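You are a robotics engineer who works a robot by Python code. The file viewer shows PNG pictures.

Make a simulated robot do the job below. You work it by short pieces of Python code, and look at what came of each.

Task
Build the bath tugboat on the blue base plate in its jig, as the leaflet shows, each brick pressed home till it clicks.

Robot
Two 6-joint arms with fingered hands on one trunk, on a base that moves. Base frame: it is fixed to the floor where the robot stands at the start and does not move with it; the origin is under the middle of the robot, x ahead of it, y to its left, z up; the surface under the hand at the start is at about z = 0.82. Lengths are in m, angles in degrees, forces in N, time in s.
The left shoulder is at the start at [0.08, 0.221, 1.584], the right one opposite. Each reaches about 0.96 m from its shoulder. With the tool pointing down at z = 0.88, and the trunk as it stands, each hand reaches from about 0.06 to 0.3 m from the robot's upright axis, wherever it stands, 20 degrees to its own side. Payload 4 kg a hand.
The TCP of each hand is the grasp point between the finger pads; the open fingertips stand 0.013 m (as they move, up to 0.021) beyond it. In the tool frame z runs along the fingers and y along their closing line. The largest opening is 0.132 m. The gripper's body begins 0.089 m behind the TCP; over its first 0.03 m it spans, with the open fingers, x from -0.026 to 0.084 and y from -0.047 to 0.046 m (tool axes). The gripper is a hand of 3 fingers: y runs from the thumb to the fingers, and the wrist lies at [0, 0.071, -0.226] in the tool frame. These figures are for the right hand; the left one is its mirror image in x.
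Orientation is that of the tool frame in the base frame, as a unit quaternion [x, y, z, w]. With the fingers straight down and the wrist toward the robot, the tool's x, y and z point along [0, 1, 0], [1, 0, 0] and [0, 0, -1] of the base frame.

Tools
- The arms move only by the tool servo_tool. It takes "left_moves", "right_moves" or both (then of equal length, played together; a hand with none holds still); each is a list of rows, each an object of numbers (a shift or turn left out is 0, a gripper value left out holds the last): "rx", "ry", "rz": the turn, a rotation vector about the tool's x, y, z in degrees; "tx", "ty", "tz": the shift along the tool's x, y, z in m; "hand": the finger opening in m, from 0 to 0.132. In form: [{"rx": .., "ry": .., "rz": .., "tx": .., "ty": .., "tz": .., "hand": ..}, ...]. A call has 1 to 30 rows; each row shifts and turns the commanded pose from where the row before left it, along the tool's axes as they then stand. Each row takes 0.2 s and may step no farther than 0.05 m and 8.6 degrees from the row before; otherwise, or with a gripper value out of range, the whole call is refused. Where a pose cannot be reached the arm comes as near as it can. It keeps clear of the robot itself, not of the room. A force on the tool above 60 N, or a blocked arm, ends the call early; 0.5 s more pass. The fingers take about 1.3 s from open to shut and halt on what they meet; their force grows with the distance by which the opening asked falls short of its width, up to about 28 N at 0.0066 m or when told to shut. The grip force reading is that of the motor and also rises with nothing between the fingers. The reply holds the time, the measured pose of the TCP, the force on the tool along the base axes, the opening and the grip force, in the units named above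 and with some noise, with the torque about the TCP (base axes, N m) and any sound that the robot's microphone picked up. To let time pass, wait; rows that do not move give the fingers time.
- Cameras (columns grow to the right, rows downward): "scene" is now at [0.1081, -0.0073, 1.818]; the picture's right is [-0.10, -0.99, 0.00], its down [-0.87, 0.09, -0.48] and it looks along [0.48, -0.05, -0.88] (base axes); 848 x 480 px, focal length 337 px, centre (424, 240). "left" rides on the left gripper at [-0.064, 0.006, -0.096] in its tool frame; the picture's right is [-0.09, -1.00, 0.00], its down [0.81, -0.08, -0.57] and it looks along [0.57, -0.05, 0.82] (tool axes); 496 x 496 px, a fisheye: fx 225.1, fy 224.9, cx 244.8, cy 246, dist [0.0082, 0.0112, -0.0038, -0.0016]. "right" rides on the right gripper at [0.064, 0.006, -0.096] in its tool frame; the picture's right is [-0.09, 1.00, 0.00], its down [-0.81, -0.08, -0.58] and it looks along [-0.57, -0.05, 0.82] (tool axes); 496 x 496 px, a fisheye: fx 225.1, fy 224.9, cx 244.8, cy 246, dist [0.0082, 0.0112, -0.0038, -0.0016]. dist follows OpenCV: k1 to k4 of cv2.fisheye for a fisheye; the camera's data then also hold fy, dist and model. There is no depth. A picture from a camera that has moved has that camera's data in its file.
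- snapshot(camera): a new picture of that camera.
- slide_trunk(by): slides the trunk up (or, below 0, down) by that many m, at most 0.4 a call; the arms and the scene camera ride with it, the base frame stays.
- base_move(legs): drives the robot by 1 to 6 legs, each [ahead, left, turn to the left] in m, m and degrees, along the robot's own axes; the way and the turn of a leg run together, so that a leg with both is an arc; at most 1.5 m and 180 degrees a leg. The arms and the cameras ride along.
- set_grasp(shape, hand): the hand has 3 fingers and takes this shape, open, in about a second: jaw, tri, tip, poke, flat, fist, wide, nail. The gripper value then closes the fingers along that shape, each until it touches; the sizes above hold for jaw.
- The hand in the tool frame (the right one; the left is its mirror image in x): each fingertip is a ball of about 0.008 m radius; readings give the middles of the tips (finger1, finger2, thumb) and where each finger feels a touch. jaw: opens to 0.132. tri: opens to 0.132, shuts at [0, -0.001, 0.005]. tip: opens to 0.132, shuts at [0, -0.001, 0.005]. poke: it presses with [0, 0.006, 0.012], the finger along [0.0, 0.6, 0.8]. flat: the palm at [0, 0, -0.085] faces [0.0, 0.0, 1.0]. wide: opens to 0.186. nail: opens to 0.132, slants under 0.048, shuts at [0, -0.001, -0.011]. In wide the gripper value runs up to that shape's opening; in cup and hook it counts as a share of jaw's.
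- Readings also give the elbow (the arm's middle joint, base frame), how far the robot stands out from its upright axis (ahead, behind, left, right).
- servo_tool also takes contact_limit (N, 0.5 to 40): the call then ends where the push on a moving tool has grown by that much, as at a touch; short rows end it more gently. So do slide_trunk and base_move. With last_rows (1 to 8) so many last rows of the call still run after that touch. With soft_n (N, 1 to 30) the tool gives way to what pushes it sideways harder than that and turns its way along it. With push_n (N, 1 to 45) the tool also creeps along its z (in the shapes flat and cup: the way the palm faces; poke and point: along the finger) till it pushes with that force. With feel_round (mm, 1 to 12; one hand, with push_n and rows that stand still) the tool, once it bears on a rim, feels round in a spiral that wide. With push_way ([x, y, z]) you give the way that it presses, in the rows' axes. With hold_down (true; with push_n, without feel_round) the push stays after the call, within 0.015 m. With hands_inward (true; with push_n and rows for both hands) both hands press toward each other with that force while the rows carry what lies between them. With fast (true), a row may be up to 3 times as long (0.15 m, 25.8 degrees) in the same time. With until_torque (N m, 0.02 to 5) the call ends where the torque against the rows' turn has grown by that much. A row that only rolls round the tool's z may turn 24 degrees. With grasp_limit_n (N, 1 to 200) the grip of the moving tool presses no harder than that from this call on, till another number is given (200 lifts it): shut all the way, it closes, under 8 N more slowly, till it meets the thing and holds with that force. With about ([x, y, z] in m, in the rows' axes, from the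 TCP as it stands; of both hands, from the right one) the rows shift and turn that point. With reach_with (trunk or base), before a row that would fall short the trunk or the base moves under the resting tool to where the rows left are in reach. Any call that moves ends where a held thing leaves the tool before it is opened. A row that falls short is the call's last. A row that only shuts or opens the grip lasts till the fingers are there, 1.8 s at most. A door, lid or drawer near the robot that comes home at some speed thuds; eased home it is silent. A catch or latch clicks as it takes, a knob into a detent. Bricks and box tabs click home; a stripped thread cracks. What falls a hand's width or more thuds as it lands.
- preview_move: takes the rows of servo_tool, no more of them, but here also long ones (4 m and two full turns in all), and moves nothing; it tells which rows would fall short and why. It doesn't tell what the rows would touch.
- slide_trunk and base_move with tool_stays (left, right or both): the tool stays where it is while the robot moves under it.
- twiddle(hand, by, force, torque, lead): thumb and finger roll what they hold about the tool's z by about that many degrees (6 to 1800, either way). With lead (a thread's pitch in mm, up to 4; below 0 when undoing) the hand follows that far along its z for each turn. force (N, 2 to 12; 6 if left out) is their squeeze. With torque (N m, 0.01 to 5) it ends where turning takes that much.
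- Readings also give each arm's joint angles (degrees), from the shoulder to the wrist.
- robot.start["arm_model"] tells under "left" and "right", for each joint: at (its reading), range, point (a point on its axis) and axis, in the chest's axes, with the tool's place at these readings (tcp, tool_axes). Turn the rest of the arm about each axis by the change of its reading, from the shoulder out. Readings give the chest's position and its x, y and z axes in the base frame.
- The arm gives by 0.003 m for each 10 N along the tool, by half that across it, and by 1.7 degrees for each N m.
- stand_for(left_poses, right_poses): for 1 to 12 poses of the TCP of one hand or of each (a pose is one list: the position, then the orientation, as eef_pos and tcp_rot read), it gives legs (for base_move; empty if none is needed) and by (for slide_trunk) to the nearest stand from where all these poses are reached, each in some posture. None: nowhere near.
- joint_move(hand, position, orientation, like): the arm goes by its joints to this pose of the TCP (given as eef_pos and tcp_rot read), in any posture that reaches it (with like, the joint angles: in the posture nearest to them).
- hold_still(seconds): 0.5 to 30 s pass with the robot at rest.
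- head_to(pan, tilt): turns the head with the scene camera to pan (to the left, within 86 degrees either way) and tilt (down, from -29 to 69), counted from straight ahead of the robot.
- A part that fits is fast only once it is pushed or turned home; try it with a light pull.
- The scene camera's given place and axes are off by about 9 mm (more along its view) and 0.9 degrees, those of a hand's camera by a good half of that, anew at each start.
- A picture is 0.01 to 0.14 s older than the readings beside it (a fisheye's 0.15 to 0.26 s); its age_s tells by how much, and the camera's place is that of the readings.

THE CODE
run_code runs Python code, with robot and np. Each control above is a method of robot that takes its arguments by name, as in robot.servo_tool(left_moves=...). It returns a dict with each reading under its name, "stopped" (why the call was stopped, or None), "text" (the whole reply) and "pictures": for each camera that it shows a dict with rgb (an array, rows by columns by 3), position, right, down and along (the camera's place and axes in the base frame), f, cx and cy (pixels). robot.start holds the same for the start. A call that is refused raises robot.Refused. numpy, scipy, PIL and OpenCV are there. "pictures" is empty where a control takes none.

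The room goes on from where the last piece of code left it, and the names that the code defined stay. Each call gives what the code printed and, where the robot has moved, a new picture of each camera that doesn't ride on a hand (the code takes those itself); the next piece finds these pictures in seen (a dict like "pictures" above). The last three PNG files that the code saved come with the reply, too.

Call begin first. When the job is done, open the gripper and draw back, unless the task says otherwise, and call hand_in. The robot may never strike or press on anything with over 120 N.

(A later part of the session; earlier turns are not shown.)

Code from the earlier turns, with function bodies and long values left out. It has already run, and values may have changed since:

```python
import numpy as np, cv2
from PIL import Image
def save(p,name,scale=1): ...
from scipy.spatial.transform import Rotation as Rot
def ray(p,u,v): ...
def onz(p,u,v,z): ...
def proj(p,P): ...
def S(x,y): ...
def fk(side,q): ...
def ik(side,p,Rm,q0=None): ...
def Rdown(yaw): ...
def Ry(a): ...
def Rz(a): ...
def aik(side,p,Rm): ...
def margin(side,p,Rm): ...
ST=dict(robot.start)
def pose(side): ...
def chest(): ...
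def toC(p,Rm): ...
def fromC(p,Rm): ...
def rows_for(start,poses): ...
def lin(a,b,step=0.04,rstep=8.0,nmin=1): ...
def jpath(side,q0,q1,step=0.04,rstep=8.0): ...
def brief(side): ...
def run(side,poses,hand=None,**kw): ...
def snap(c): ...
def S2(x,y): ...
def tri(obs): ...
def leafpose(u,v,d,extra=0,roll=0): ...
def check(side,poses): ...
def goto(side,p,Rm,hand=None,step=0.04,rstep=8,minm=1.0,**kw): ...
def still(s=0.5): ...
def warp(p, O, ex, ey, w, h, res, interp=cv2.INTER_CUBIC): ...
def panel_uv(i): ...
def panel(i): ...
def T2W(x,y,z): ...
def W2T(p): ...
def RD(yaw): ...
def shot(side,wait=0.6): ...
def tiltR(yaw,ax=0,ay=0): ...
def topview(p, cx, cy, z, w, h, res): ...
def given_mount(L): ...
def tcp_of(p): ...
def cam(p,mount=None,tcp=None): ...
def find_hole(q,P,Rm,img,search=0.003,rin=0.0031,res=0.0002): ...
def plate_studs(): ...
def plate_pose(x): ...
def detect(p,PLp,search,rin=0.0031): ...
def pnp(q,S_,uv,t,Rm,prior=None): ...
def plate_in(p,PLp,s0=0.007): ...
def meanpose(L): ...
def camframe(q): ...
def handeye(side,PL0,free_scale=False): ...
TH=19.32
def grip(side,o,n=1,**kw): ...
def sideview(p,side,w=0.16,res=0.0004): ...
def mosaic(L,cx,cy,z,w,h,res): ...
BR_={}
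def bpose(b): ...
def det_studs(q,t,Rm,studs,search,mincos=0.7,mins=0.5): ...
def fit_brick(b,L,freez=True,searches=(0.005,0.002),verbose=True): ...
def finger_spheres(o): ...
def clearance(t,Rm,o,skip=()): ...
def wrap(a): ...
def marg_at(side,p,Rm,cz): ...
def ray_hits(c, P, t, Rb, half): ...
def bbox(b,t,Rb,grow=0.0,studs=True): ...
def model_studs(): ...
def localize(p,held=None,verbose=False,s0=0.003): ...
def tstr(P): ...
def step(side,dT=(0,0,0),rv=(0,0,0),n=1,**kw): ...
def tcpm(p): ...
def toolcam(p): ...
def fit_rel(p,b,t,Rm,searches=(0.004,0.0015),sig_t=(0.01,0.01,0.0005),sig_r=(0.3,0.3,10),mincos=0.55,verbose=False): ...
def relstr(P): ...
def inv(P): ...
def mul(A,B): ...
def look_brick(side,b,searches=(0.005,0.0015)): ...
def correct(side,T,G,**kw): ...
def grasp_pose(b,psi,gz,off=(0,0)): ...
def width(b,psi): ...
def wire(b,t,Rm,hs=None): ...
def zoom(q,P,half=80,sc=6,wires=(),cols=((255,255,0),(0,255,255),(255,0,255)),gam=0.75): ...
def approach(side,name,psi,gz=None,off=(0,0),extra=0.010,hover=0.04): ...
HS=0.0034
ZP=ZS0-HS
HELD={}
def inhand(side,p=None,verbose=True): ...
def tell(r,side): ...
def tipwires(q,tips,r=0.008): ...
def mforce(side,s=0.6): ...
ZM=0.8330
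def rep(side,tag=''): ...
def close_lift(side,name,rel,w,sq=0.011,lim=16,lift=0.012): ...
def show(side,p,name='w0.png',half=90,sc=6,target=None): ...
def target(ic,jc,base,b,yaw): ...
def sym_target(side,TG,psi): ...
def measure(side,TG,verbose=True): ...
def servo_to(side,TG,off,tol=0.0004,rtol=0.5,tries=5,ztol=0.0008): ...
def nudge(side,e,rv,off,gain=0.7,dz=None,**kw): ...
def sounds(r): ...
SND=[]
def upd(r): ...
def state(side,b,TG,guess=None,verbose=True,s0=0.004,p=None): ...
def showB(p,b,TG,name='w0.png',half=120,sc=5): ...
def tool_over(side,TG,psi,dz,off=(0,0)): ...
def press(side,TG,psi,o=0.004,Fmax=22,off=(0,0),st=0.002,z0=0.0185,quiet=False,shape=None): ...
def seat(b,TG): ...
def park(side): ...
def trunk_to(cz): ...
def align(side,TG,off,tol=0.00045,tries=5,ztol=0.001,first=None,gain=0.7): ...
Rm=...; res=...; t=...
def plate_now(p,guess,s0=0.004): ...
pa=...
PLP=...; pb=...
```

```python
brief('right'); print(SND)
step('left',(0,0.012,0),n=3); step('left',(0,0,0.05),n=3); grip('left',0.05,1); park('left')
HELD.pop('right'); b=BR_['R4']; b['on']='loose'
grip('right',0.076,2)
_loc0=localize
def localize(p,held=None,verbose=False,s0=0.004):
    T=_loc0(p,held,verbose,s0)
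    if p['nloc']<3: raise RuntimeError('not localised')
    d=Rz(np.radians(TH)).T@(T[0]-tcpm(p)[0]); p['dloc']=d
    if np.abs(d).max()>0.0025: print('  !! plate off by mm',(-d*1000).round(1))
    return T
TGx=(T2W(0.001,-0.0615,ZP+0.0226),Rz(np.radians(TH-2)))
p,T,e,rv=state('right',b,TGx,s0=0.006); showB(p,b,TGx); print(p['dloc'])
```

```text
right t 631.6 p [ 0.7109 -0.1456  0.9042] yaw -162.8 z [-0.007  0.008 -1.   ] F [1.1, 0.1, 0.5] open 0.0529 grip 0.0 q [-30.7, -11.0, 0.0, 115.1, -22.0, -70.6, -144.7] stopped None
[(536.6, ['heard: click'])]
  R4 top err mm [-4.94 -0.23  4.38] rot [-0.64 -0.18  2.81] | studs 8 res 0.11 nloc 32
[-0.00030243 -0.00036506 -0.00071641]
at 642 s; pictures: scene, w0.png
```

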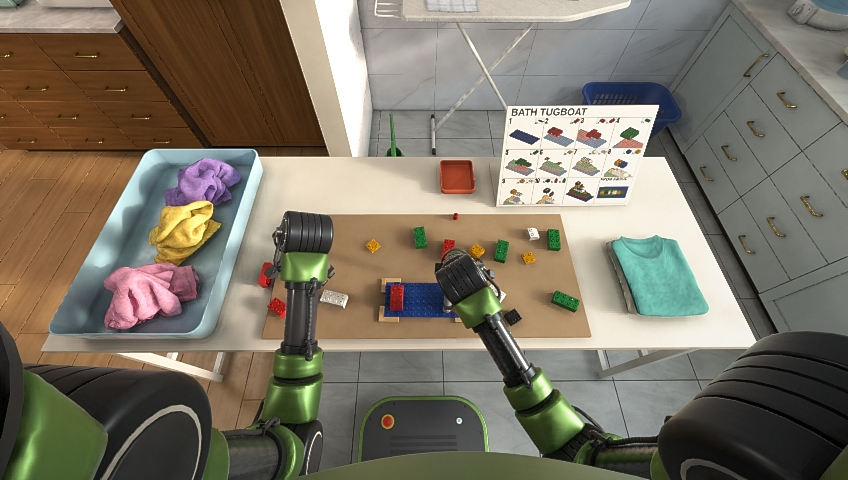

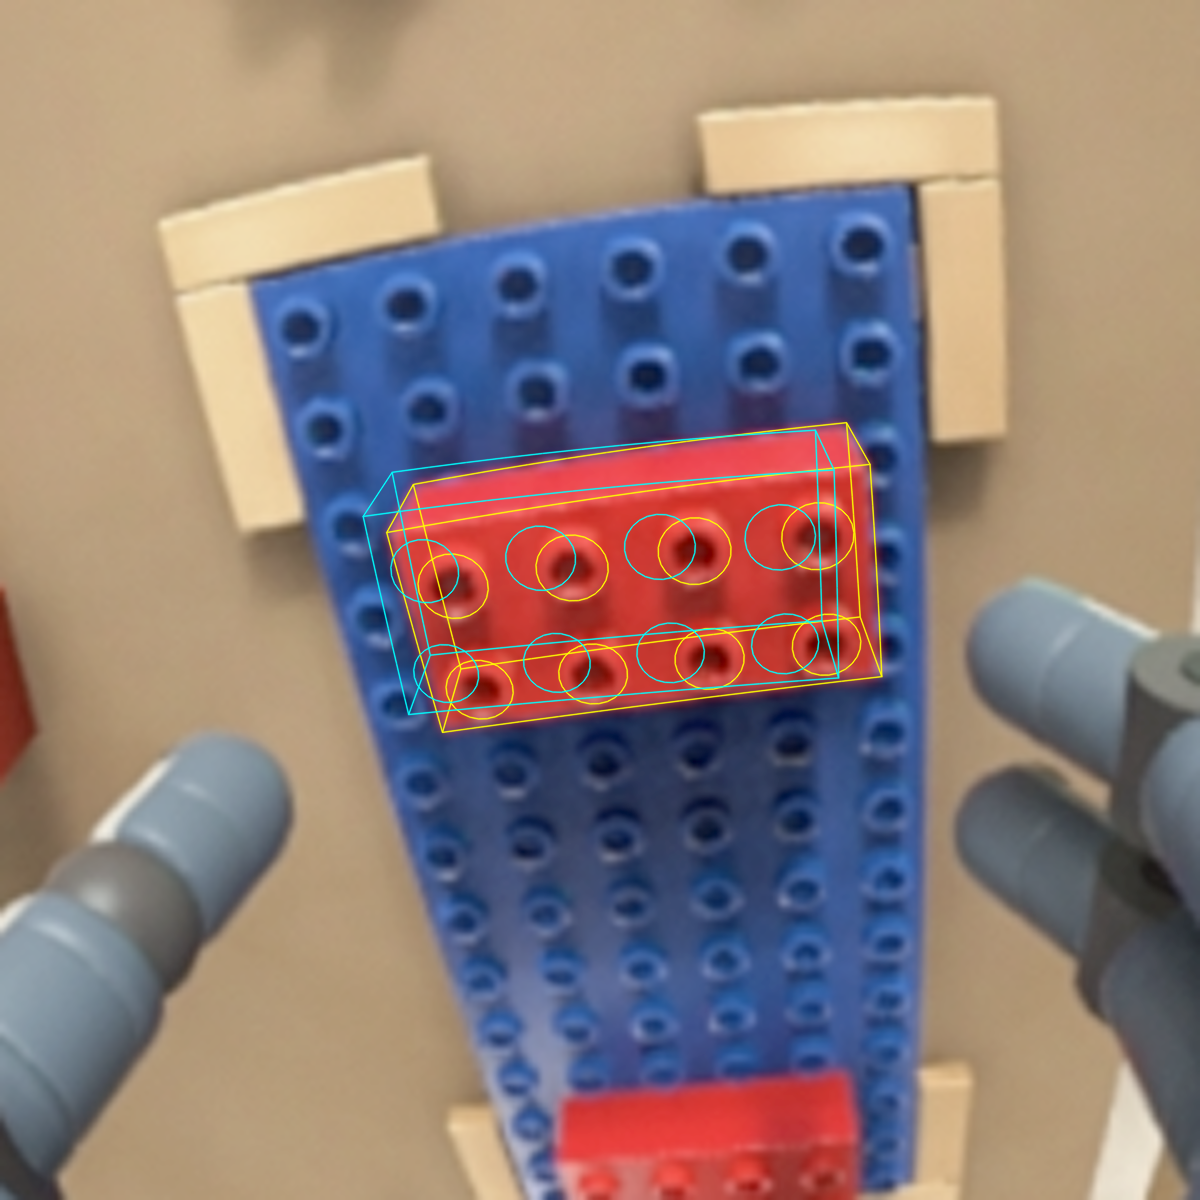

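```python
def adopt(b,B):
    w=W2T(B[0]); b.update(x=w[0],y=w[1],z=w[2],yaw=np.degrees(np.arctan2(B[1][1,0],B[1][0,0]))-TH)
adopt(b,p['B'])
p,rel=approach('right','R4',180,gz=b['z']-0.0226+0.0185,off=(0.0015,0),hover=0.03)
ok,p=close_lift('right','R4',rel,0.064,sq=0.0135); print(ok)
if ok:
    step('right',(0,0,0.012),n=2)
    TG=sym_target('right',target(3.5,2.5,0,b,0),180); G=mul(TG,inv(HELD['right'][1]))
    goto('right',G[0]+[0,0,0.028]+Rz(np.radians(TH))@[0,-0.004,0],G[1],step=0.02,rstep=5)
    m=align('right',TG,(0,-0.0025,0.024),tol=0.001,ztol=0.002)
    m=align('right',TG,(0,-0.0018,0.0155),tol=0.0008,first=m)
    show('right',m[0],target=TG,half=120,sc=5)
```

```text
clearance (np.float64(0.05094744052024157), 'R3')
  studs 8 res 0.11 in tool mm [-1.87  0.03 25.95] yaw -0.44 tilt(x,y) [-0.03 -0.24]
  studs 8 res 0.13 in tool mm [-1.24 -0.69 15.03] yaw 0.02 tilt(x,y) [0.01 0.31]
  studs 8 res 0.14 in tool mm [-2.71  0.94 -3.68] yaw -0.04 tilt(x,y) [-0.03 -0.18]
  studs 8 res 0.11 in tool mm [-1.37 -0.18 -4.74] yaw 0.05 tilt(x,y) [ 0.01 -0.14]
grasp error mm [ 0.13 -0.17 -0.64] zseen 0.8664
held z 0.8739 F [-0.09 -0.13 -0.06] open 0.0535 grip 11.8 tips [[11.8, 35.4, 5.2], [-12.2, 34.9, 5.2], [-0.2, -33.6, 3.1]] touch [[0.0122, 0.0324, 0.0051], [-0.012, 0.0333, 0.0045], [0.0002, -0.0314, 0.0023]]
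  studs 8 res 0.10 in tool mm [-1.3   1.23 -2.39] yaw 0.35 tilt(x,y) [0.24 0.79]
True
  bottom err mm [-1.32 -2.82 26.76] rot [ 0.02  0.29 -0.07] | n 48 rel [-1.2  1.2 -2.5] F [0.02, -0.19, -0.15] grip 12.4
  bottom err mm [-0.32 -3.34 23.74] rot [-0.23  0.2  -0.11] | n 50 rel [-1.2  1.2 -2.5] F [0.07, -0.03, -0.07] grip 12.8
  bottom err mm [ 0.17 -2.16 16.26] rot [-0.21  0.18 -0.13] | n 48 rel [-1.2  1.2 -2.5] F [0.23, -0.12, -0.27] grip 12.2
at 658 s; pictures: scene, w0.png
```

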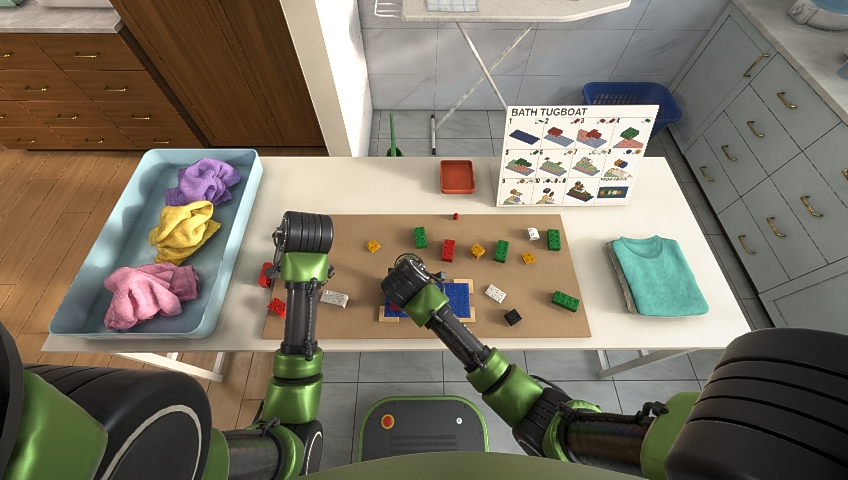

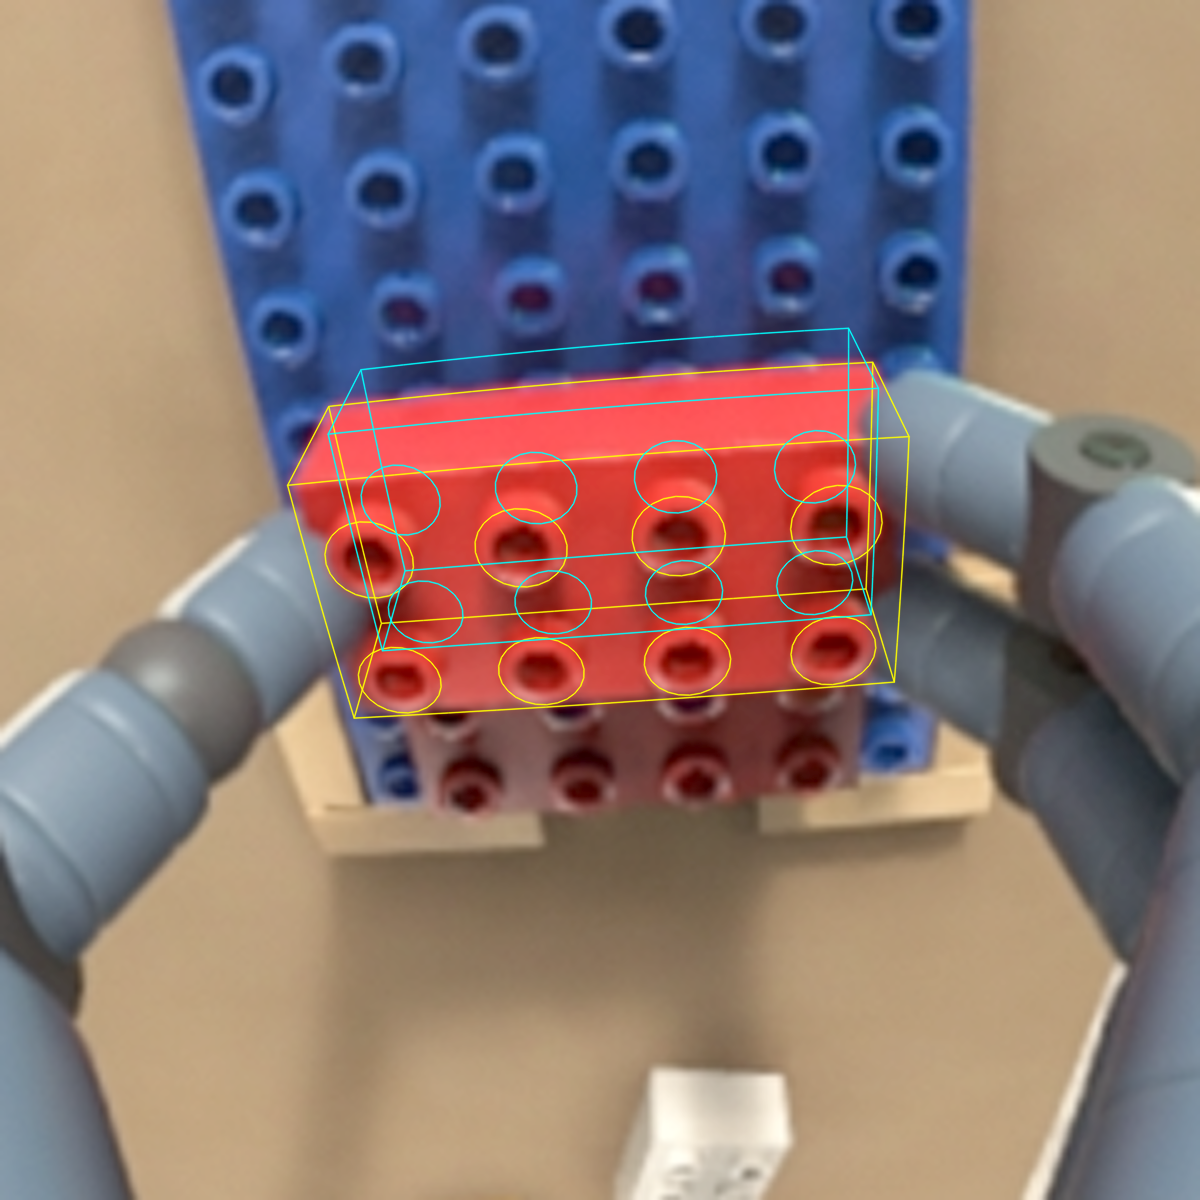

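```python
m=align('right',TG,(0,-0.0006,0.0135),tol=0.0005,first=m,tries=4)
for z in (0.010,0.007,0.0048):
    p,T,e,rv=m; nudge('right',e,rv,(0,-0.0003,z)); m=measure('right',TG)
    if ST['right_mean force'][2]>1.5: break
show('right',m[0],target=TG,half=120,sc=5)
```

```text
bottom err mm [-0.11 -0.44 13.12] rot [-0.2   0.18 -0.1 ] | n 47 rel [-1.2  1.2 -2.5] F [-0.16, -0.21, -0.19] grip 12.8
  bottom err mm [-0.45 -0.65  9.49] rot [-0.19  0.33 -0.03] | n 46 rel [-1.2  1.2 -2.5] F [0.26, -0.3, -0.02] grip 12.6
  bottom err mm [ 0.48 -0.23  7.6 ] rot [-0.2   0.19 -0.05] | n 46 rel [-1.2  1.2 -2.5] F [-0.17, 0.15, -0.33] grip 12.9
  bottom err mm [0.12 0.07 4.05] rot [0.74 0.38 0.04] | n 47 rel [-1.4  1.  -2.1] F [-0.14, -0.19, 0.71] grip 12.2
at 663 s; pictures: scene, w0.png
```

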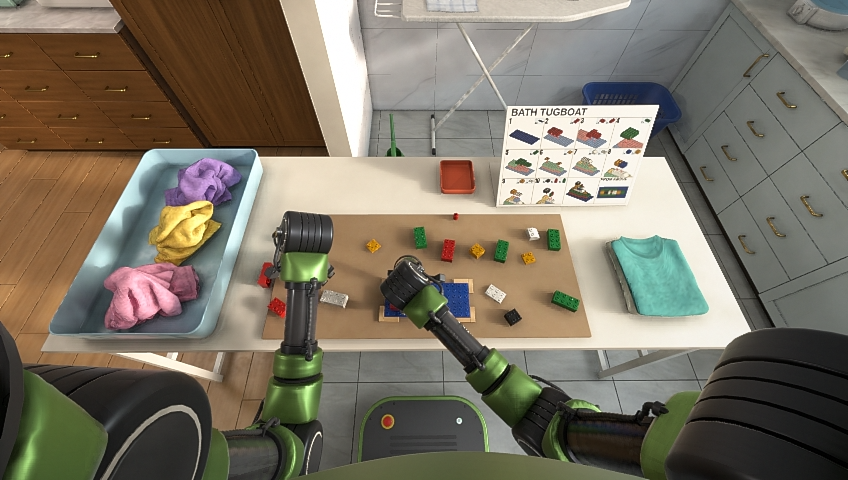

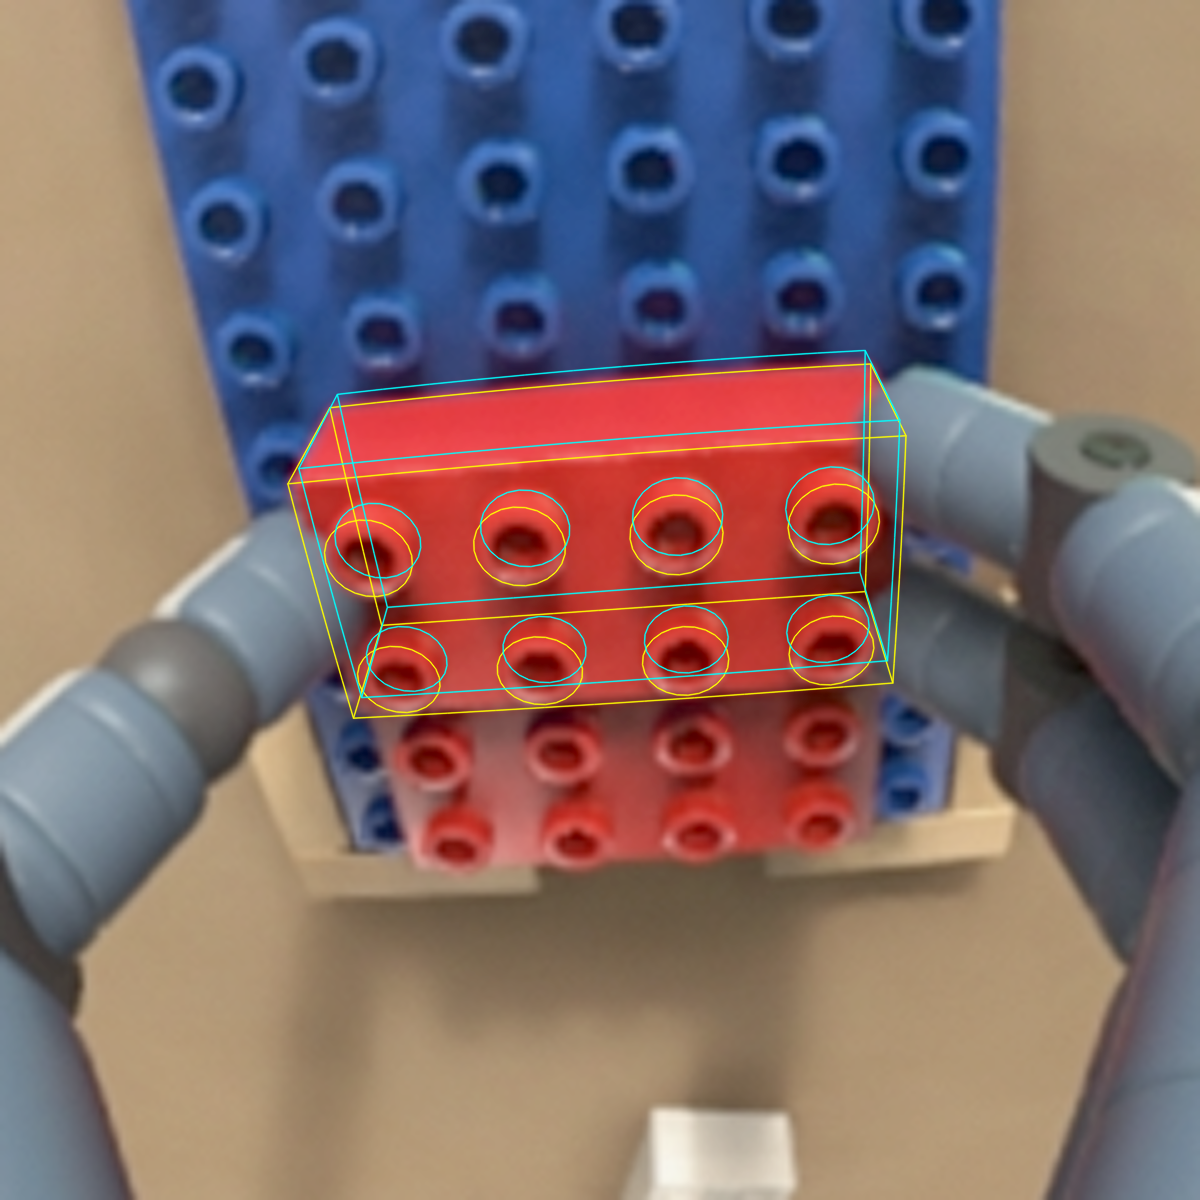

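```python
def unpress(side,o,TG):
    # unload, open a little so that no stud is pinched, then lift
    F=ST.get(side+'_mean force',[0,0,10])[2]
    step(side,(0,0,max(0.002,F*0.0004)),n=2)
    upd(robot.servo_tool(**{side+'_moves':[dict(hand=o+0.006,tz=-0.001),dict(tz=-0.002),dict(tz=-0.003),dict(tz=-0.005),dict(tz=-0.008)]}))
    if ST['stopped']: print('  (',ST['stopped'],')'); step(side,(0,0,0.008),n=2)
def finish(side,b,TG,look=0.07):
    t=pose(side)[0]
    if t[2]<TG[0][2]+0.025: step(side,(0,0,TG[0][2]+0.028-t[2]),n=2)
    grip(side,look,1); p,T,e,rv=state(side,b,TG); print('  plate offset mm',(-p['dloc']*1000).round(1)); showB(p,b,TG); return e,rv
grip('right',0.074,2); HELD.pop('right')
p,T,e,rv=state('right',b,TG)
if np.abs(e[:2]).max()<0.0025:
    ck=press('right',TG,180,o=0.024,off=(0.004,0)); print(ck,ST['right_fingertips'],ST['right_grip_force'])
    unpress('right',0.024,TG); e,rv=finish('right',b,TG)
else: showB(p,b,TG)
```

```text
SOUND ['heard: click']
  R4 top err mm [ 0.06 -0.19  0.48] rot [-0.13  0.    0.06] | studs 8 res 0.08 nloc 52
  z over studs 16.4 F [ 0.27 -0.07 -0.05] tips z [4.9 4.4 3.7]
  z over studs 15.4 F [0.7  0.06 0.17] tips z [4.9 4.4 3.7]
  z over studs 14.6 F [ 0.29 -1.11  3.78] tips z [4.9 4.4 4. ]
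  z over studs 14.6 F [-0.16 -1.89  6.82] tips z [4.9 4.4 4. ]
  z over studs 14.0 F [ 0.02 -2.77 11.86] tips z [4.9 4.4 4. ]
  z over studs 14.3 F [-1.35 -3.75 15.45] tips z [4.9 4.4 4. ]
  z over studs 13.8 F [-0.88 -4.96 18.49] tips z [4.9 4.4 4. ]
  z over studs 12.9 F [-1.47 -6.   23.32] tips z [4.9 4.4 4. ]
False [[0.0123, 0.0205, 0.0049], [-0.012, 0.0196, 0.0044], [0.0004, -0.02, 0.004]] 0.0
  R4 top err mm [ 0.02 -0.5   0.8 ] rot [-0.22 -0.65 -0.12] | studs 8 res 0.10 nloc 53
  plate offset mm [-0.5 -0.1  0. ]
at 683 s; pictures: scene, w0.png
```

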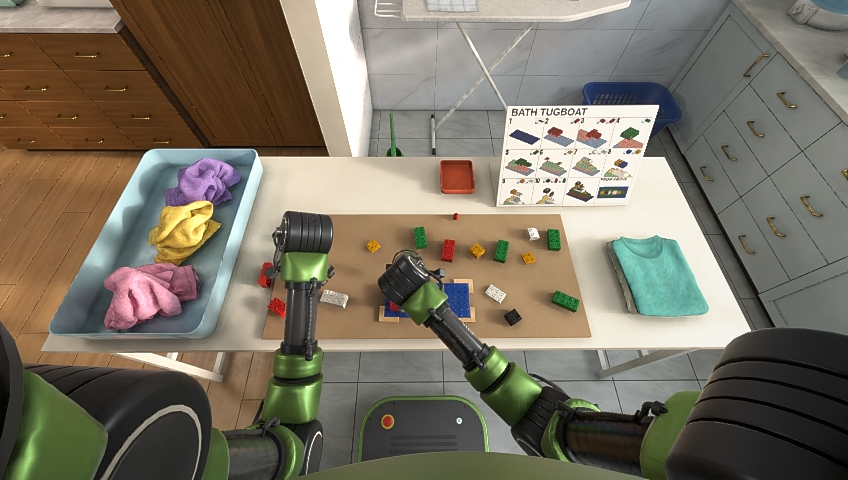

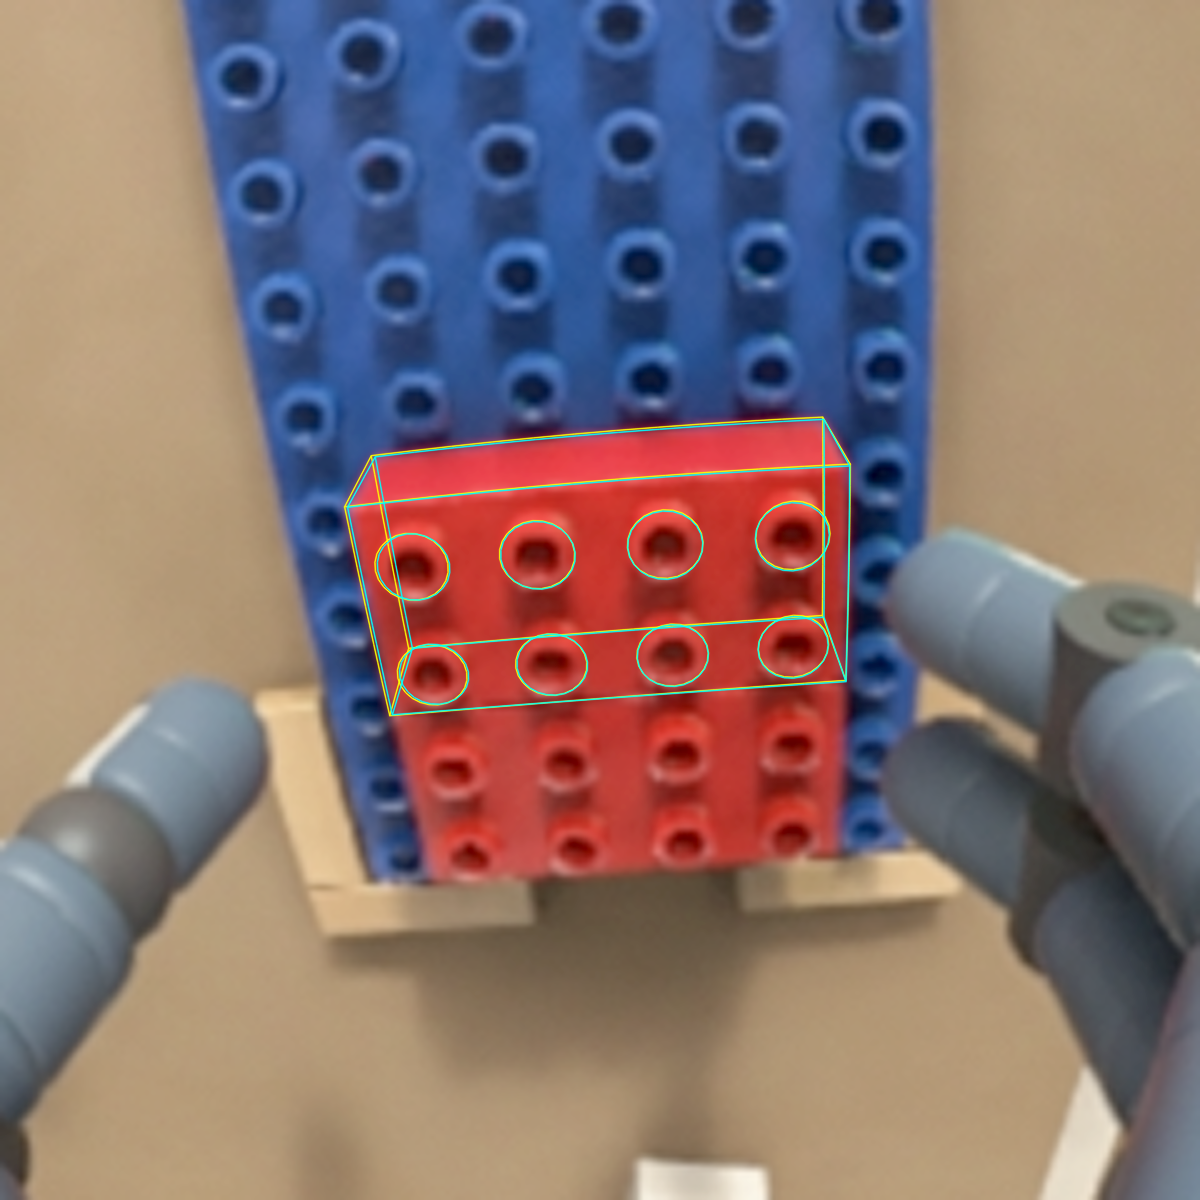

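```python
seat(b,TG)
SQ={64:0.0135,32:0.011,48:0.012}
def pick(side,name,psi,off=(0,0),gh=0.0185,hover=0.04,sq=None,extra=0.010,lift=0.012):
    b=BR_[name]; w=width(b,psi)
    p,rel=approach(side,name,psi,gz=b['z']-HS-b['h']+gh,off=off,hover=hover,extra=extra)
    ok,p=close_lift(side,name,rel,w,sq=SQ[int(round(w*1000))] if sq is None else sq,lift=lift)
    HELDW[side]=w
    if not ok: show(side,p); raise RuntimeError('pick failed')
    return p
HELDW={}
def bring(side,TG0,psi,away=(0,0),top=0.0226,safe=None):
    """carry the held piece over its target; top = height of the tallest thing near, over the seat"""
    b,rel=HELD[side]; TG=sym_target(side,TG0,psi); G=mul(TG,inv(rel)); RT=Rz(np.radians(TH)); aw=np.array([away[0],away[1],0.])
    hi=max([ZM+0.0226]+[x['z'] for x in BR_.values() if x['on']=='model'])+0.012+rel[0][2]+HS+b['h']
    hi=max(hi,G[0][2]+top+0.008) if safe is None else safe
    t,Rm=pose(side)
    if t[2]<hi: step(side,(0,0,hi-t[2]),n=max(2,int((hi-t[2])/0.015)))
    P=G[0]+RT@aw*0.004; P[2]=hi
    goto(side,P,G[1],step=0.02,rstep=5,minm=-0.5)
    return TG
def lower(side,TG,away=(0,0),top=0.0226,side_h=0.0192,zend=0.0045):
    aw=np.array(away,float); m=None
    if aw.any():
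        m=align(side,TG,(*(aw*0.0025),top+0.003),tol=0.001,ztol=0.002)
        m=align(side,TG,(*(aw*0.0018),side_h-0.004),tol=0.0008,first=m)
        m=align(side,TG,(*(aw*0.0006),side_h-0.006),tol=0.0005,first=m,tries=4)
        zs=[z for z in (0.010,0.007) if z<side_h-0.007]
    else:
        m=align(side,TG,(0,0,0.012),tol=0.0007); zs=[0.007]
    for z in zs+[zend+0.0005]:
        p,T,e,rv=m; nudge(side,e,rv,(*(aw*0.0003),z)); m=measure(side,TG)
        if ST[side+'_mean force'][2]>1.5: return m
    for k in range(4):
        p,T,e,rv=m
        if np.abs(e[:2]-aw*0.0002).max()<0.00045 and e[2]<zend+0.0008 or ST[side+'_mean force'][2]>1.5: break
        nudge(side,e,rv,(*(aw*0.0002),zend)); m=measure(side,TG)
    return m
def release(side,TG,extra=0.010):
    b,rel=HELD.pop(side); n0=len(SND); grip(side,HELDW[side]+extra,2); b['on']='loose'
    p,T,e,rv=state(side,b,TG); return len(SND)>n0,p,e,rv
def settle(side,b,TG,psi,clicked,o=0.024,off=(0.004,0),Fmax=22,Fchk=12,look=0.07):
    ck=press(side,TG,psi,o=o,off=off,Fmax=Fchk if clicked else Fmax,quiet=True); print('  press: click',ck,'F',ST[side+'_mean force'],'tips',(np.array(ST[side+'_fingertips'])*1000).round(1).tolist())
    unpress(side,o,TG); e,rv=finish(side,b,TG,look)
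    if (ck or clicked): seat(b,TG)
    print('  ==>',b['n'],'clicked' if (ck or clicked) else 'NO CLICK')
    return ck or clicked
b=BR_['R3']
step('right',(0,0,0.015))
pick('right','R3',169,off=(0.0015,0))
TG=bring('right',target(5.5,2.5,0,b,0),180,(0,-1))
m=lower('right',TG,(0,-1))
if np.abs(m[2][:2]).max()<0.001 and m[2][2]<0.006:
    ck,p,e,rv=release('right',TG); showB(p,b,TG)
    if np.abs(e[:2]).max()<0.0025: settle('right',b,TG,180,ck)
else: show('right',m[0],target=TG,half=120,sc=5)
```

```text
clearance (np.float64(0.04412045414983456), 'Lr')
  studs 8 res 0.17 in tool mm [-2.23  0.73 34.26] yaw -0.39 tilt(x,y) [-0.09 -0.3 ]
  studs 8 res 0.11 in tool mm [-0.91 -1.15 15.16] yaw 0.16 tilt(x,y) [0.15 0.36]
  studs 8 res 0.12 in tool mm [-0.52  1.07 -2.44] yaw 0.24 tilt(x,y) [ 0.1  -0.17]
  studs 8 res 0.10 in tool mm [-1.48  0.11 -4.08] yaw -0.10 tilt(x,y) [ 0.1  -0.06]
grasp error mm [0.01 0.11 0.03] zseen 0.8566
held z 0.8643 F [-0.25  0.09 -0.36] open 0.0524 grip 8.2 tips [[12.2, 35.2, 5.7], [-12.4, 35.2, 5.5], [-0.6, -34.6, 4.1]] touch [[0.0124, 0.0327, 0.005], [-0.0119, 0.0315, 0.0047], [0.0, -0.031, 0.0039]]
  studs 8 res 0.08 in tool mm [-1.26  0.88 -3.62] yaw 0.03 tilt(x,y) [0.3  0.32]
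  bottom err mm [-0.24 -4.31 34.36] rot [-0.83  0.12 -0.26] | n 50 rel [-1.3  0.9 -3.7] F [0.02, 0.02, -0.06] grip 8.5
  bottom err mm [ 0.91 -2.78 24.84] rot [-0.2   0.28 -0.28] | n 46 rel [-1.3  0.4 -3.4] F [-0.02, 0.05, 0.03] grip 7.7
  bottom err mm [ 0.59 -2.41 15.5 ] rot [ 0.14  0.39 -0.3 ] | n 47 rel [-1.3  0.3 -3.3] F [0.11, 0.17, -0.11] grip 7.5
  bottom err mm [ 0.38 -0.08 13.02] rot [0.18 0.4  0.25] | n 47 rel [-1.3  0.3 -3.4] F [-0.14, 0.16, -0.07] grip 7.2
  bottom err mm [-0.67 -0.77 13.45] rot [0.21 0.41 0.2 ] | n 47 rel [-1.3  0.3 -3.4] F [0.2, -0.07, -0.3] grip 7.2
  bottom err mm [ 0.14 -0.48 13.77] rot [0.12 0.42 0.23] | n 48 rel [-1.3  0.3 -3.4] F [0.04, 0.21, -0.06] grip 7.2
  bottom err mm [ 0.   -0.02 10.01] rot [0.17 0.47 0.24] | n 47 rel [-1.3  0.3 -3.4] F [0.18, 0.11, -0.15] grip 7.7
  bottom err mm [-0.22 -0.05  6.41] rot [0.16 0.37 0.21] | n 46 rel [-1.3  0.3 -3.4] F [-0.38, 0.28, -0.52] grip 7.4
  bottom err mm [ 0.74 -0.66  4.76] rot [0.16 0.47 0.23] | n 45 rel [-1.3  0.3 -3.4] F [0.03, -0.45, -0.14] grip 7.4
  !! plate off by mm [-0.5  0.5  3.3]
  bottom err mm [0.11 0.2  3.12] rot [ 1.93 -0.88 -0.01] | n 46 rel [-1.3  0.7  0.6] F [-1.03, -1.06, 6.75] grip 8.2
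  SOUND ['heard: click']
  R3 top err mm [0.   0.04 0.1 ] rot [ 0.06 -0.06  0.21] | studs 8 res 0.08 nloc 52
  press: click False F [-1.23, -2.93, 15.0] tips [[11.9, 19.1, 5.2], [-11.5, 20.4, 4.0], [-0.3, -20.1, 3.7]]
  R3 top err mm [-0.01 -0.22  0.32] rot [ 0.77 -0.33 -0.01] | studs 8 res 0.10 nloc 56
  plate offset mm [-1.2 -0.4 -0.1]
  ==> R3 clicked
at 729 s; pictures: scene, w0.png
```

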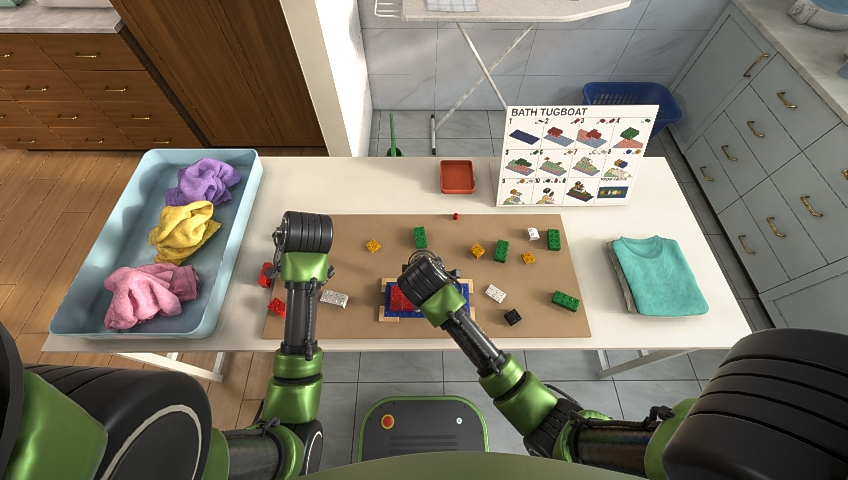

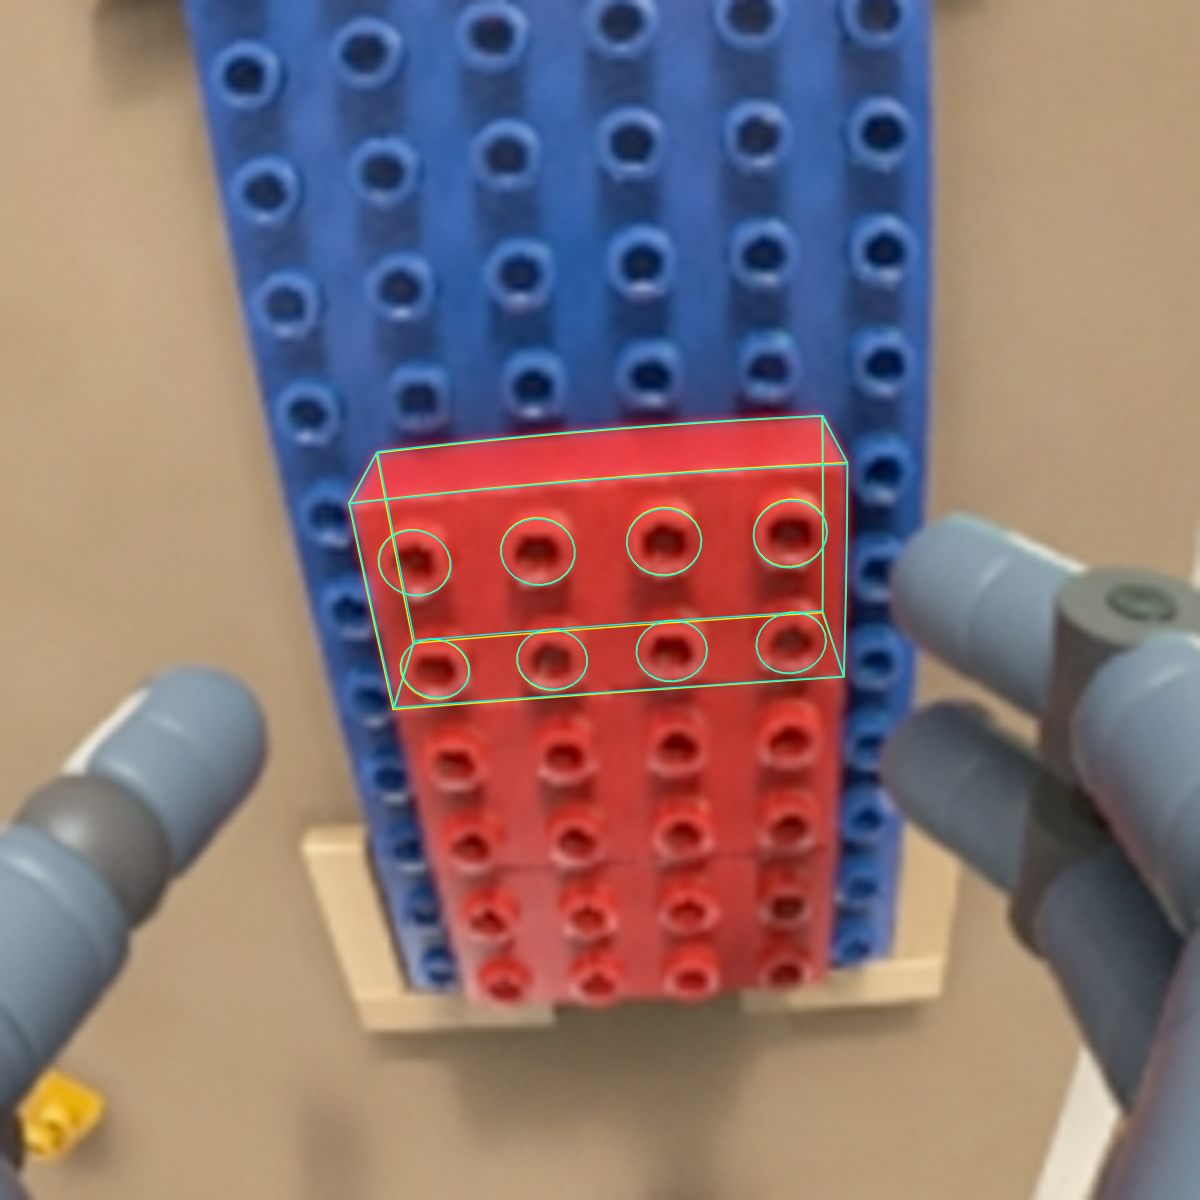

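```python
step('right',(0,0,0.05),n=2); park('right'); trunk_to(1.56)
goto('left',T2W(0.04,0.37,0.96),RD(-100),hand=0.11); pa=shot('left')
goto('left',T2W(0.10,0.38,0.94),RD(-70)); pb=shot('left')
Image.fromarray(zoom(cam(pa),T2W(0.06,0.44,0.85),110,5)).save('w0.png'); Image.fromarray(zoom(cam(pb),T2W(0.06,0.44,0.85),110,5)).save('w1.png')
def zorg(q,P,half): c=proj(q,P); return int(np.clip(c[0]-half,0,496-2*half)),int(np.clip(c[1]-half,0,496-2*half))
print(zorg(cam(pa),T2W(0.06,0.44,0.85),110),zorg(cam(pb),T2W(0.06,0.44,0.85),110))
```

```text
(201, 79) (212, 58)
at 738 s; pictures: scene, w0.png, w1.png
```

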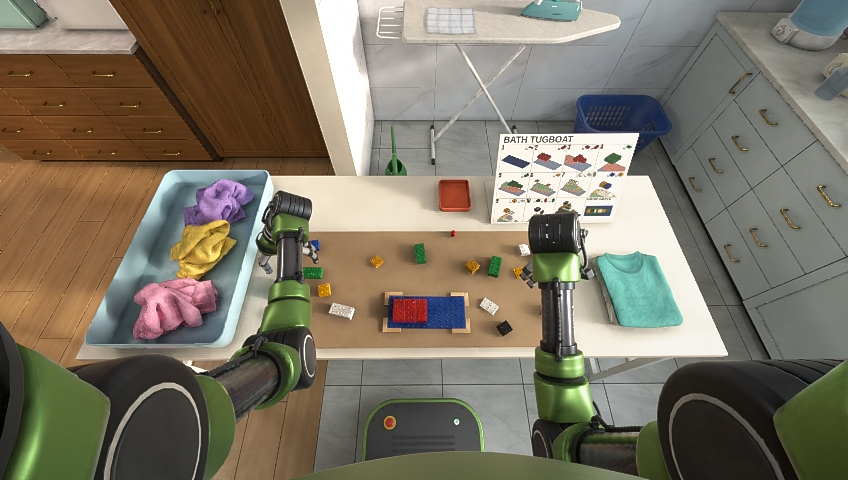

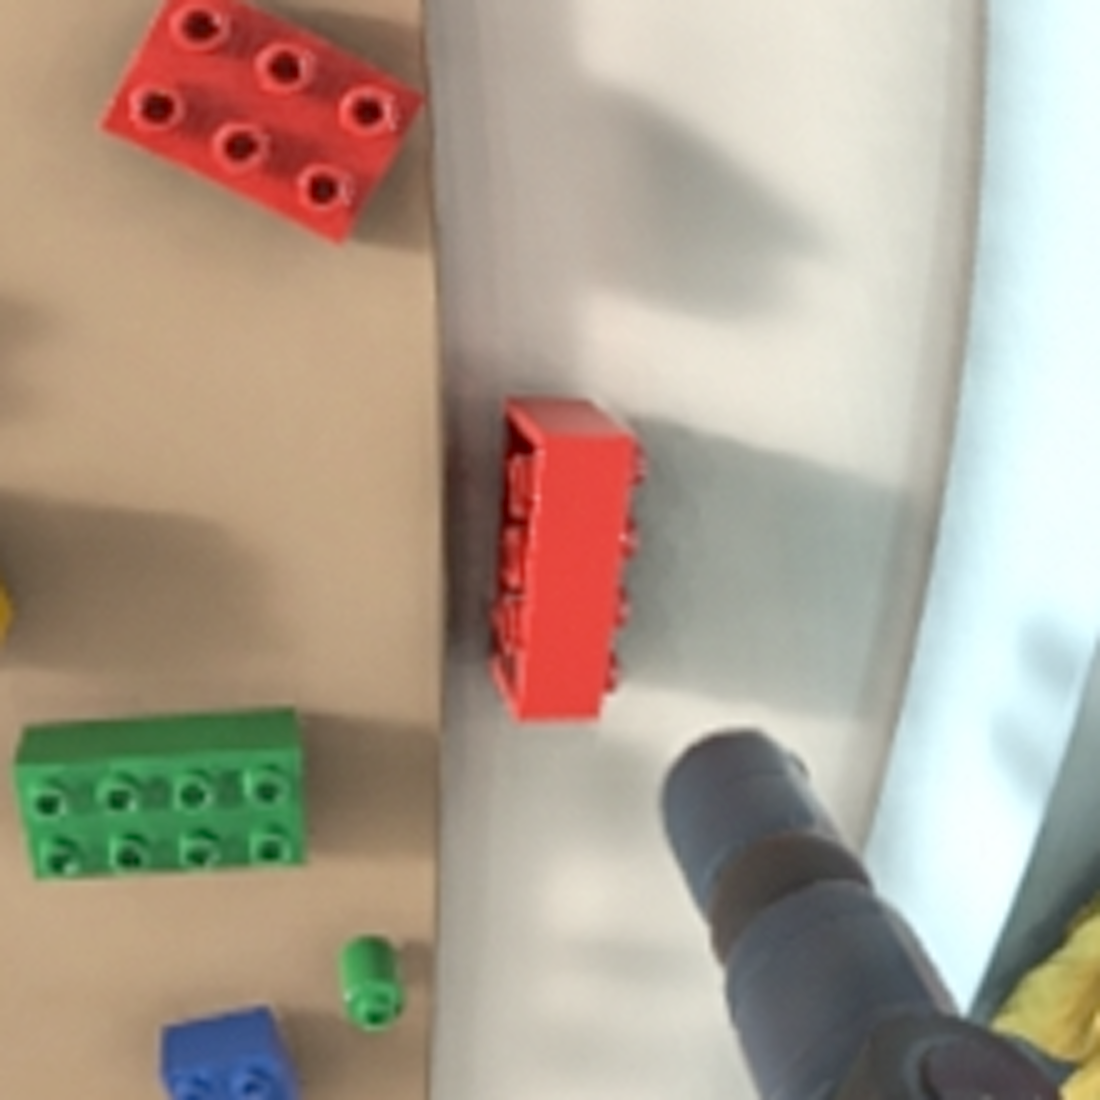

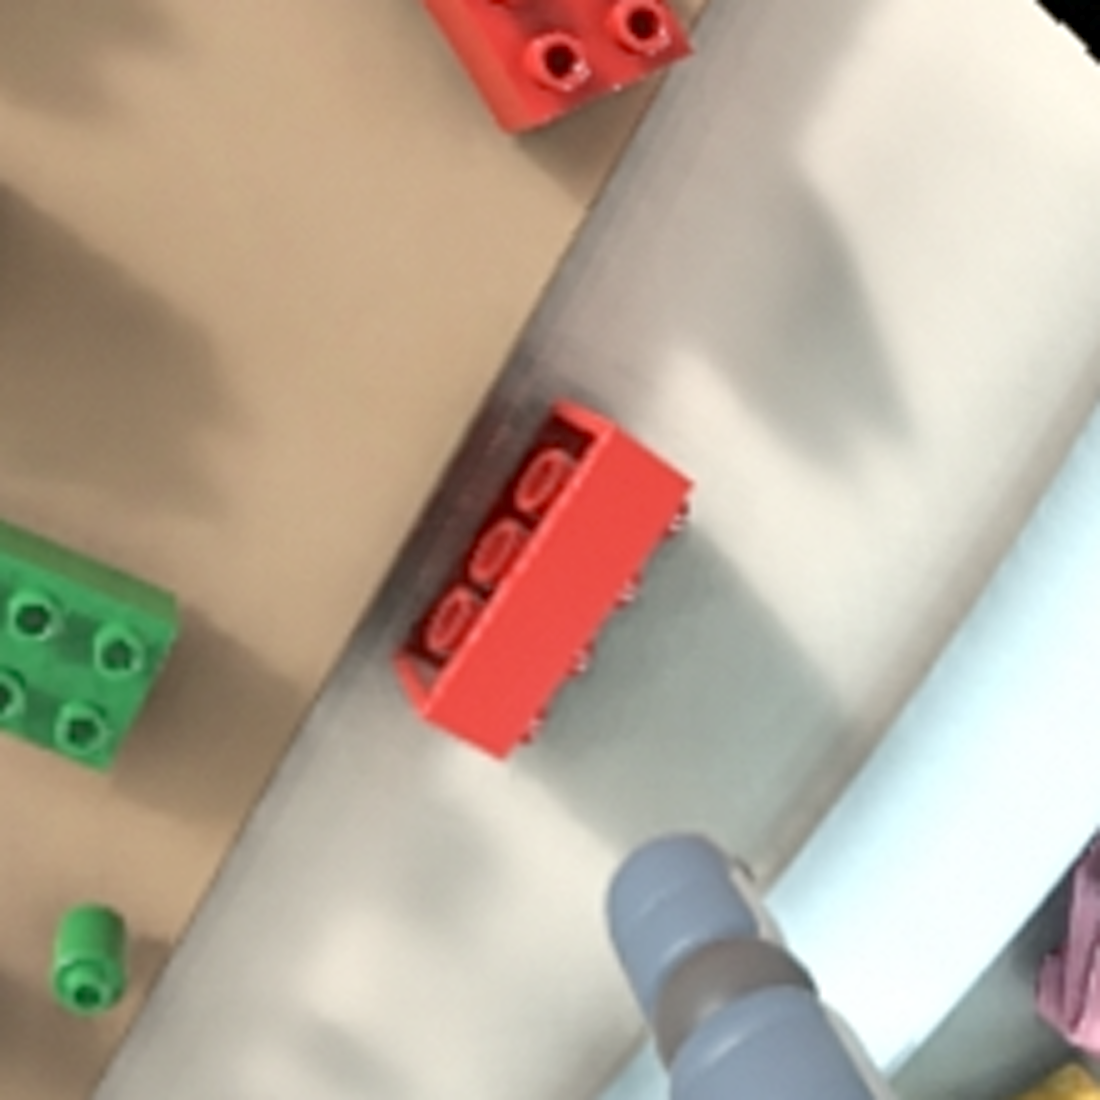

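```python
qa,qb=cam(pa),cam(pb)
A=lambda x,y:(qa,201+(x+.5)/5-.5,79+(y+.5)/5-.5); Bq=lambda x,y:(qb,212+(x+.5)/5-.5,58+(y+.5)/5-.5)
for n,a,b_ in [('near under top',(541,436),(611,425)),('near stud top',(635,436),(693,482)),('far under top',(519,722),(425,718)),('far stud top',(598,718),(501,761)),('near under bottom',(504,399),(562,399)),('far under bottom',(492,668),(392,660))]:
    print(n,W2T(tri([A(*a),Bq(*b_)])).round(4), W2T(onz(*A(*a),0.8615)).round(4))
def line_from(obs1,obs2):
    n1=np.cross(ray(*obs1[0]),ray(*obs1[1])); n2=np.cross(ray(*obs2[0]),ray(*obs2[1])); out=[]
    for o in obs1:
        d=ray(*o); c=o[0]['position']; t=n2@(obs2[0][0]['position']-c)/(n2@d); out.append(W2T(c+t*d).round(3))
    return out
print('mat edge',[W2T(onz(*A(*x),ZM)).round(4) for x in((437,250),(442,500),(440,800))])
print('tub foot',[W2T(onz(*A(*x),0.829)).round(3) for x in((985,100),(950,480),(870,850))])
print('tub rim',line_from([A(1095,680),A(975,1010)],[Bq(1098,835),Bq(895,1065)]))
for z in (0.9,0.92,0.94): print(z,[W2T(onz(*A(*x),z)).round(3) for x in((1095,680),(975,1010))],[W2T(onz(*Bq(*x),z)).round(3) for x in((1098,835),(895,1065))])
for psi in (0,-20,-40,-60,-90,180):
  for lean in (0,15,30):
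    Rm=Rz(np.radians(TH))@Rot.from_euler('x',lean,degrees=True).as_matrix()@Rdown(psi)
    print(psi,lean,[int(marg_at('left',T2W(0.08,0.46,0.865),Rm,cz)[0]) for cz in (1.585,1.56,1.5)],end=' | ')
  print()
```

```text
near under top [0.0349 0.4357 0.8519] [0.0323 0.4331 0.8615]
near stud top [0.0351 0.4551 0.851 ] [0.0322 0.4512 0.8615]
far under top [0.097  0.4341 0.8537] [0.0923 0.4318 0.8615]
far stud top [0.0983 0.4528 0.8513] [0.0922 0.4489 0.8615]
near under bottom [0.0342 0.4351 0.8252] [0.0252 0.426  0.8615]
far under bottom [0.097  0.433  0.8274] [0.0796 0.4255 0.8615]
mat edge [array([0.0011, 0.4191, 0.833 ]), array([0.0539, 0.4198, 0.833 ]), array([0.1297, 0.4211, 0.833 ])]
tub foot [array([-0.041,  0.544,  0.829]), array([0.049, 0.547, 0.829]), array([0.157, 0.549, 0.829])]
tub rim [array([0.069, 0.55 , 0.891]), array([0.182, 0.572, 0.872])]
0.9 [array([0.064, 0.541, 0.9  ]), array([0.151, 0.543, 0.9  ])] [array([0.04, 0.54, 0.9 ]), array([0.098, 0.538, 0.9  ])]
0.92 [array([0.054, 0.521, 0.92 ]), array([0.129, 0.522, 0.92 ])] [array([0.04 , 0.513, 0.92 ]), array([0.091, 0.512, 0.92 ])]
0.94 [array([0.043, 0.501, 0.94 ]), array([0.107, 0.502, 0.94 ])] [array([0.041, 0.487, 0.94 ]), array([0.083, 0.485, 0.94 ])]
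0 0 [-99, -99, 0] | 0 15 [-99, 15, 1] | 0 30 [-99, 17, 3] | 
-20 0 [-99, 19, 5] | -20 15 [-99, 17, 5] | -20 30 [-99, 19, 6] | 
-40 0 [26, 24, 12] | -40 15 [25, 22, 12] | -40 30 [-99, 21, 11] | 
-60 0 [37, 32, 22] | -60 15 [34, 30, 22] | -60 30 [-99, 26, 20] | 
-90 0 [52, 49, 40] | -90 15 [49, 46, 40] | -90 30 [34, 40, 37] | 
180 0 [43, 39, 33] | 180 15 [32, 30, 27] | 180 30 [5, 9, 15] |
at 738 s; pictures: none, as the robot has not moved
```

```python
goto('left',T2W(0.066,0.427,0.92),RD(-91),hand=0.07)
goto('left',T2W(0.066,0.427,0.857),RD(-91),step=0.008,contact_limit=4); rep('left'); print(tstr(pose('left')))
ims=[]
def peek(side,P,half=90,sc=4):
    p=shot(side); return p,zoom(cam(p),P,half,sc)
p,im=peek('left',T2W(0.066,0.43,0.845)); ims.append(im)
for k in range(3):
    step('left',(0,-0.008,0),n=4); p,im=peek('left',T2W(0.066,0.43,0.845)); ims.append(im); print(tstr(pose('left')),ST['left_mean force'])
    if np.linalg.norm(ST['left_mean force'])>4: break
while len(ims)<4: ims.append(ims[-1]*0)
Image.fromarray(np.vstack([np.hstack(ims[:2]),np.hstack(ims[2:])])).save('w0.png')
```

```text
z 0.8576 F [-0.13  0.37 -0.2 ] open 0.0698 grip 0.1 tips [[-12.2, 43.1, 5.1], [12.2, 43.1, 4.5], [0.8, -43.4, 3.8]] touch None
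T [ 65.88 427.9  857.6 ] yaw -90.90 zaxis [0.15 0.21]
T [ 65.94 417.81 858.3 ] yaw -90.90 zaxis [0.15 0.21] [-0.04, -0.11, 0.02]
T [ 66.79 411.16 859.  ] yaw -90.90 zaxis [0.15 0.21] [0.35, -0.15, -0.02]
T [ 64.86 402.93 859.2 ] yaw -91.02 zaxis [0.17 0.32] [-0.47, 0.79, 3.23]
at 749 s; pictures: scene, w0.png
```

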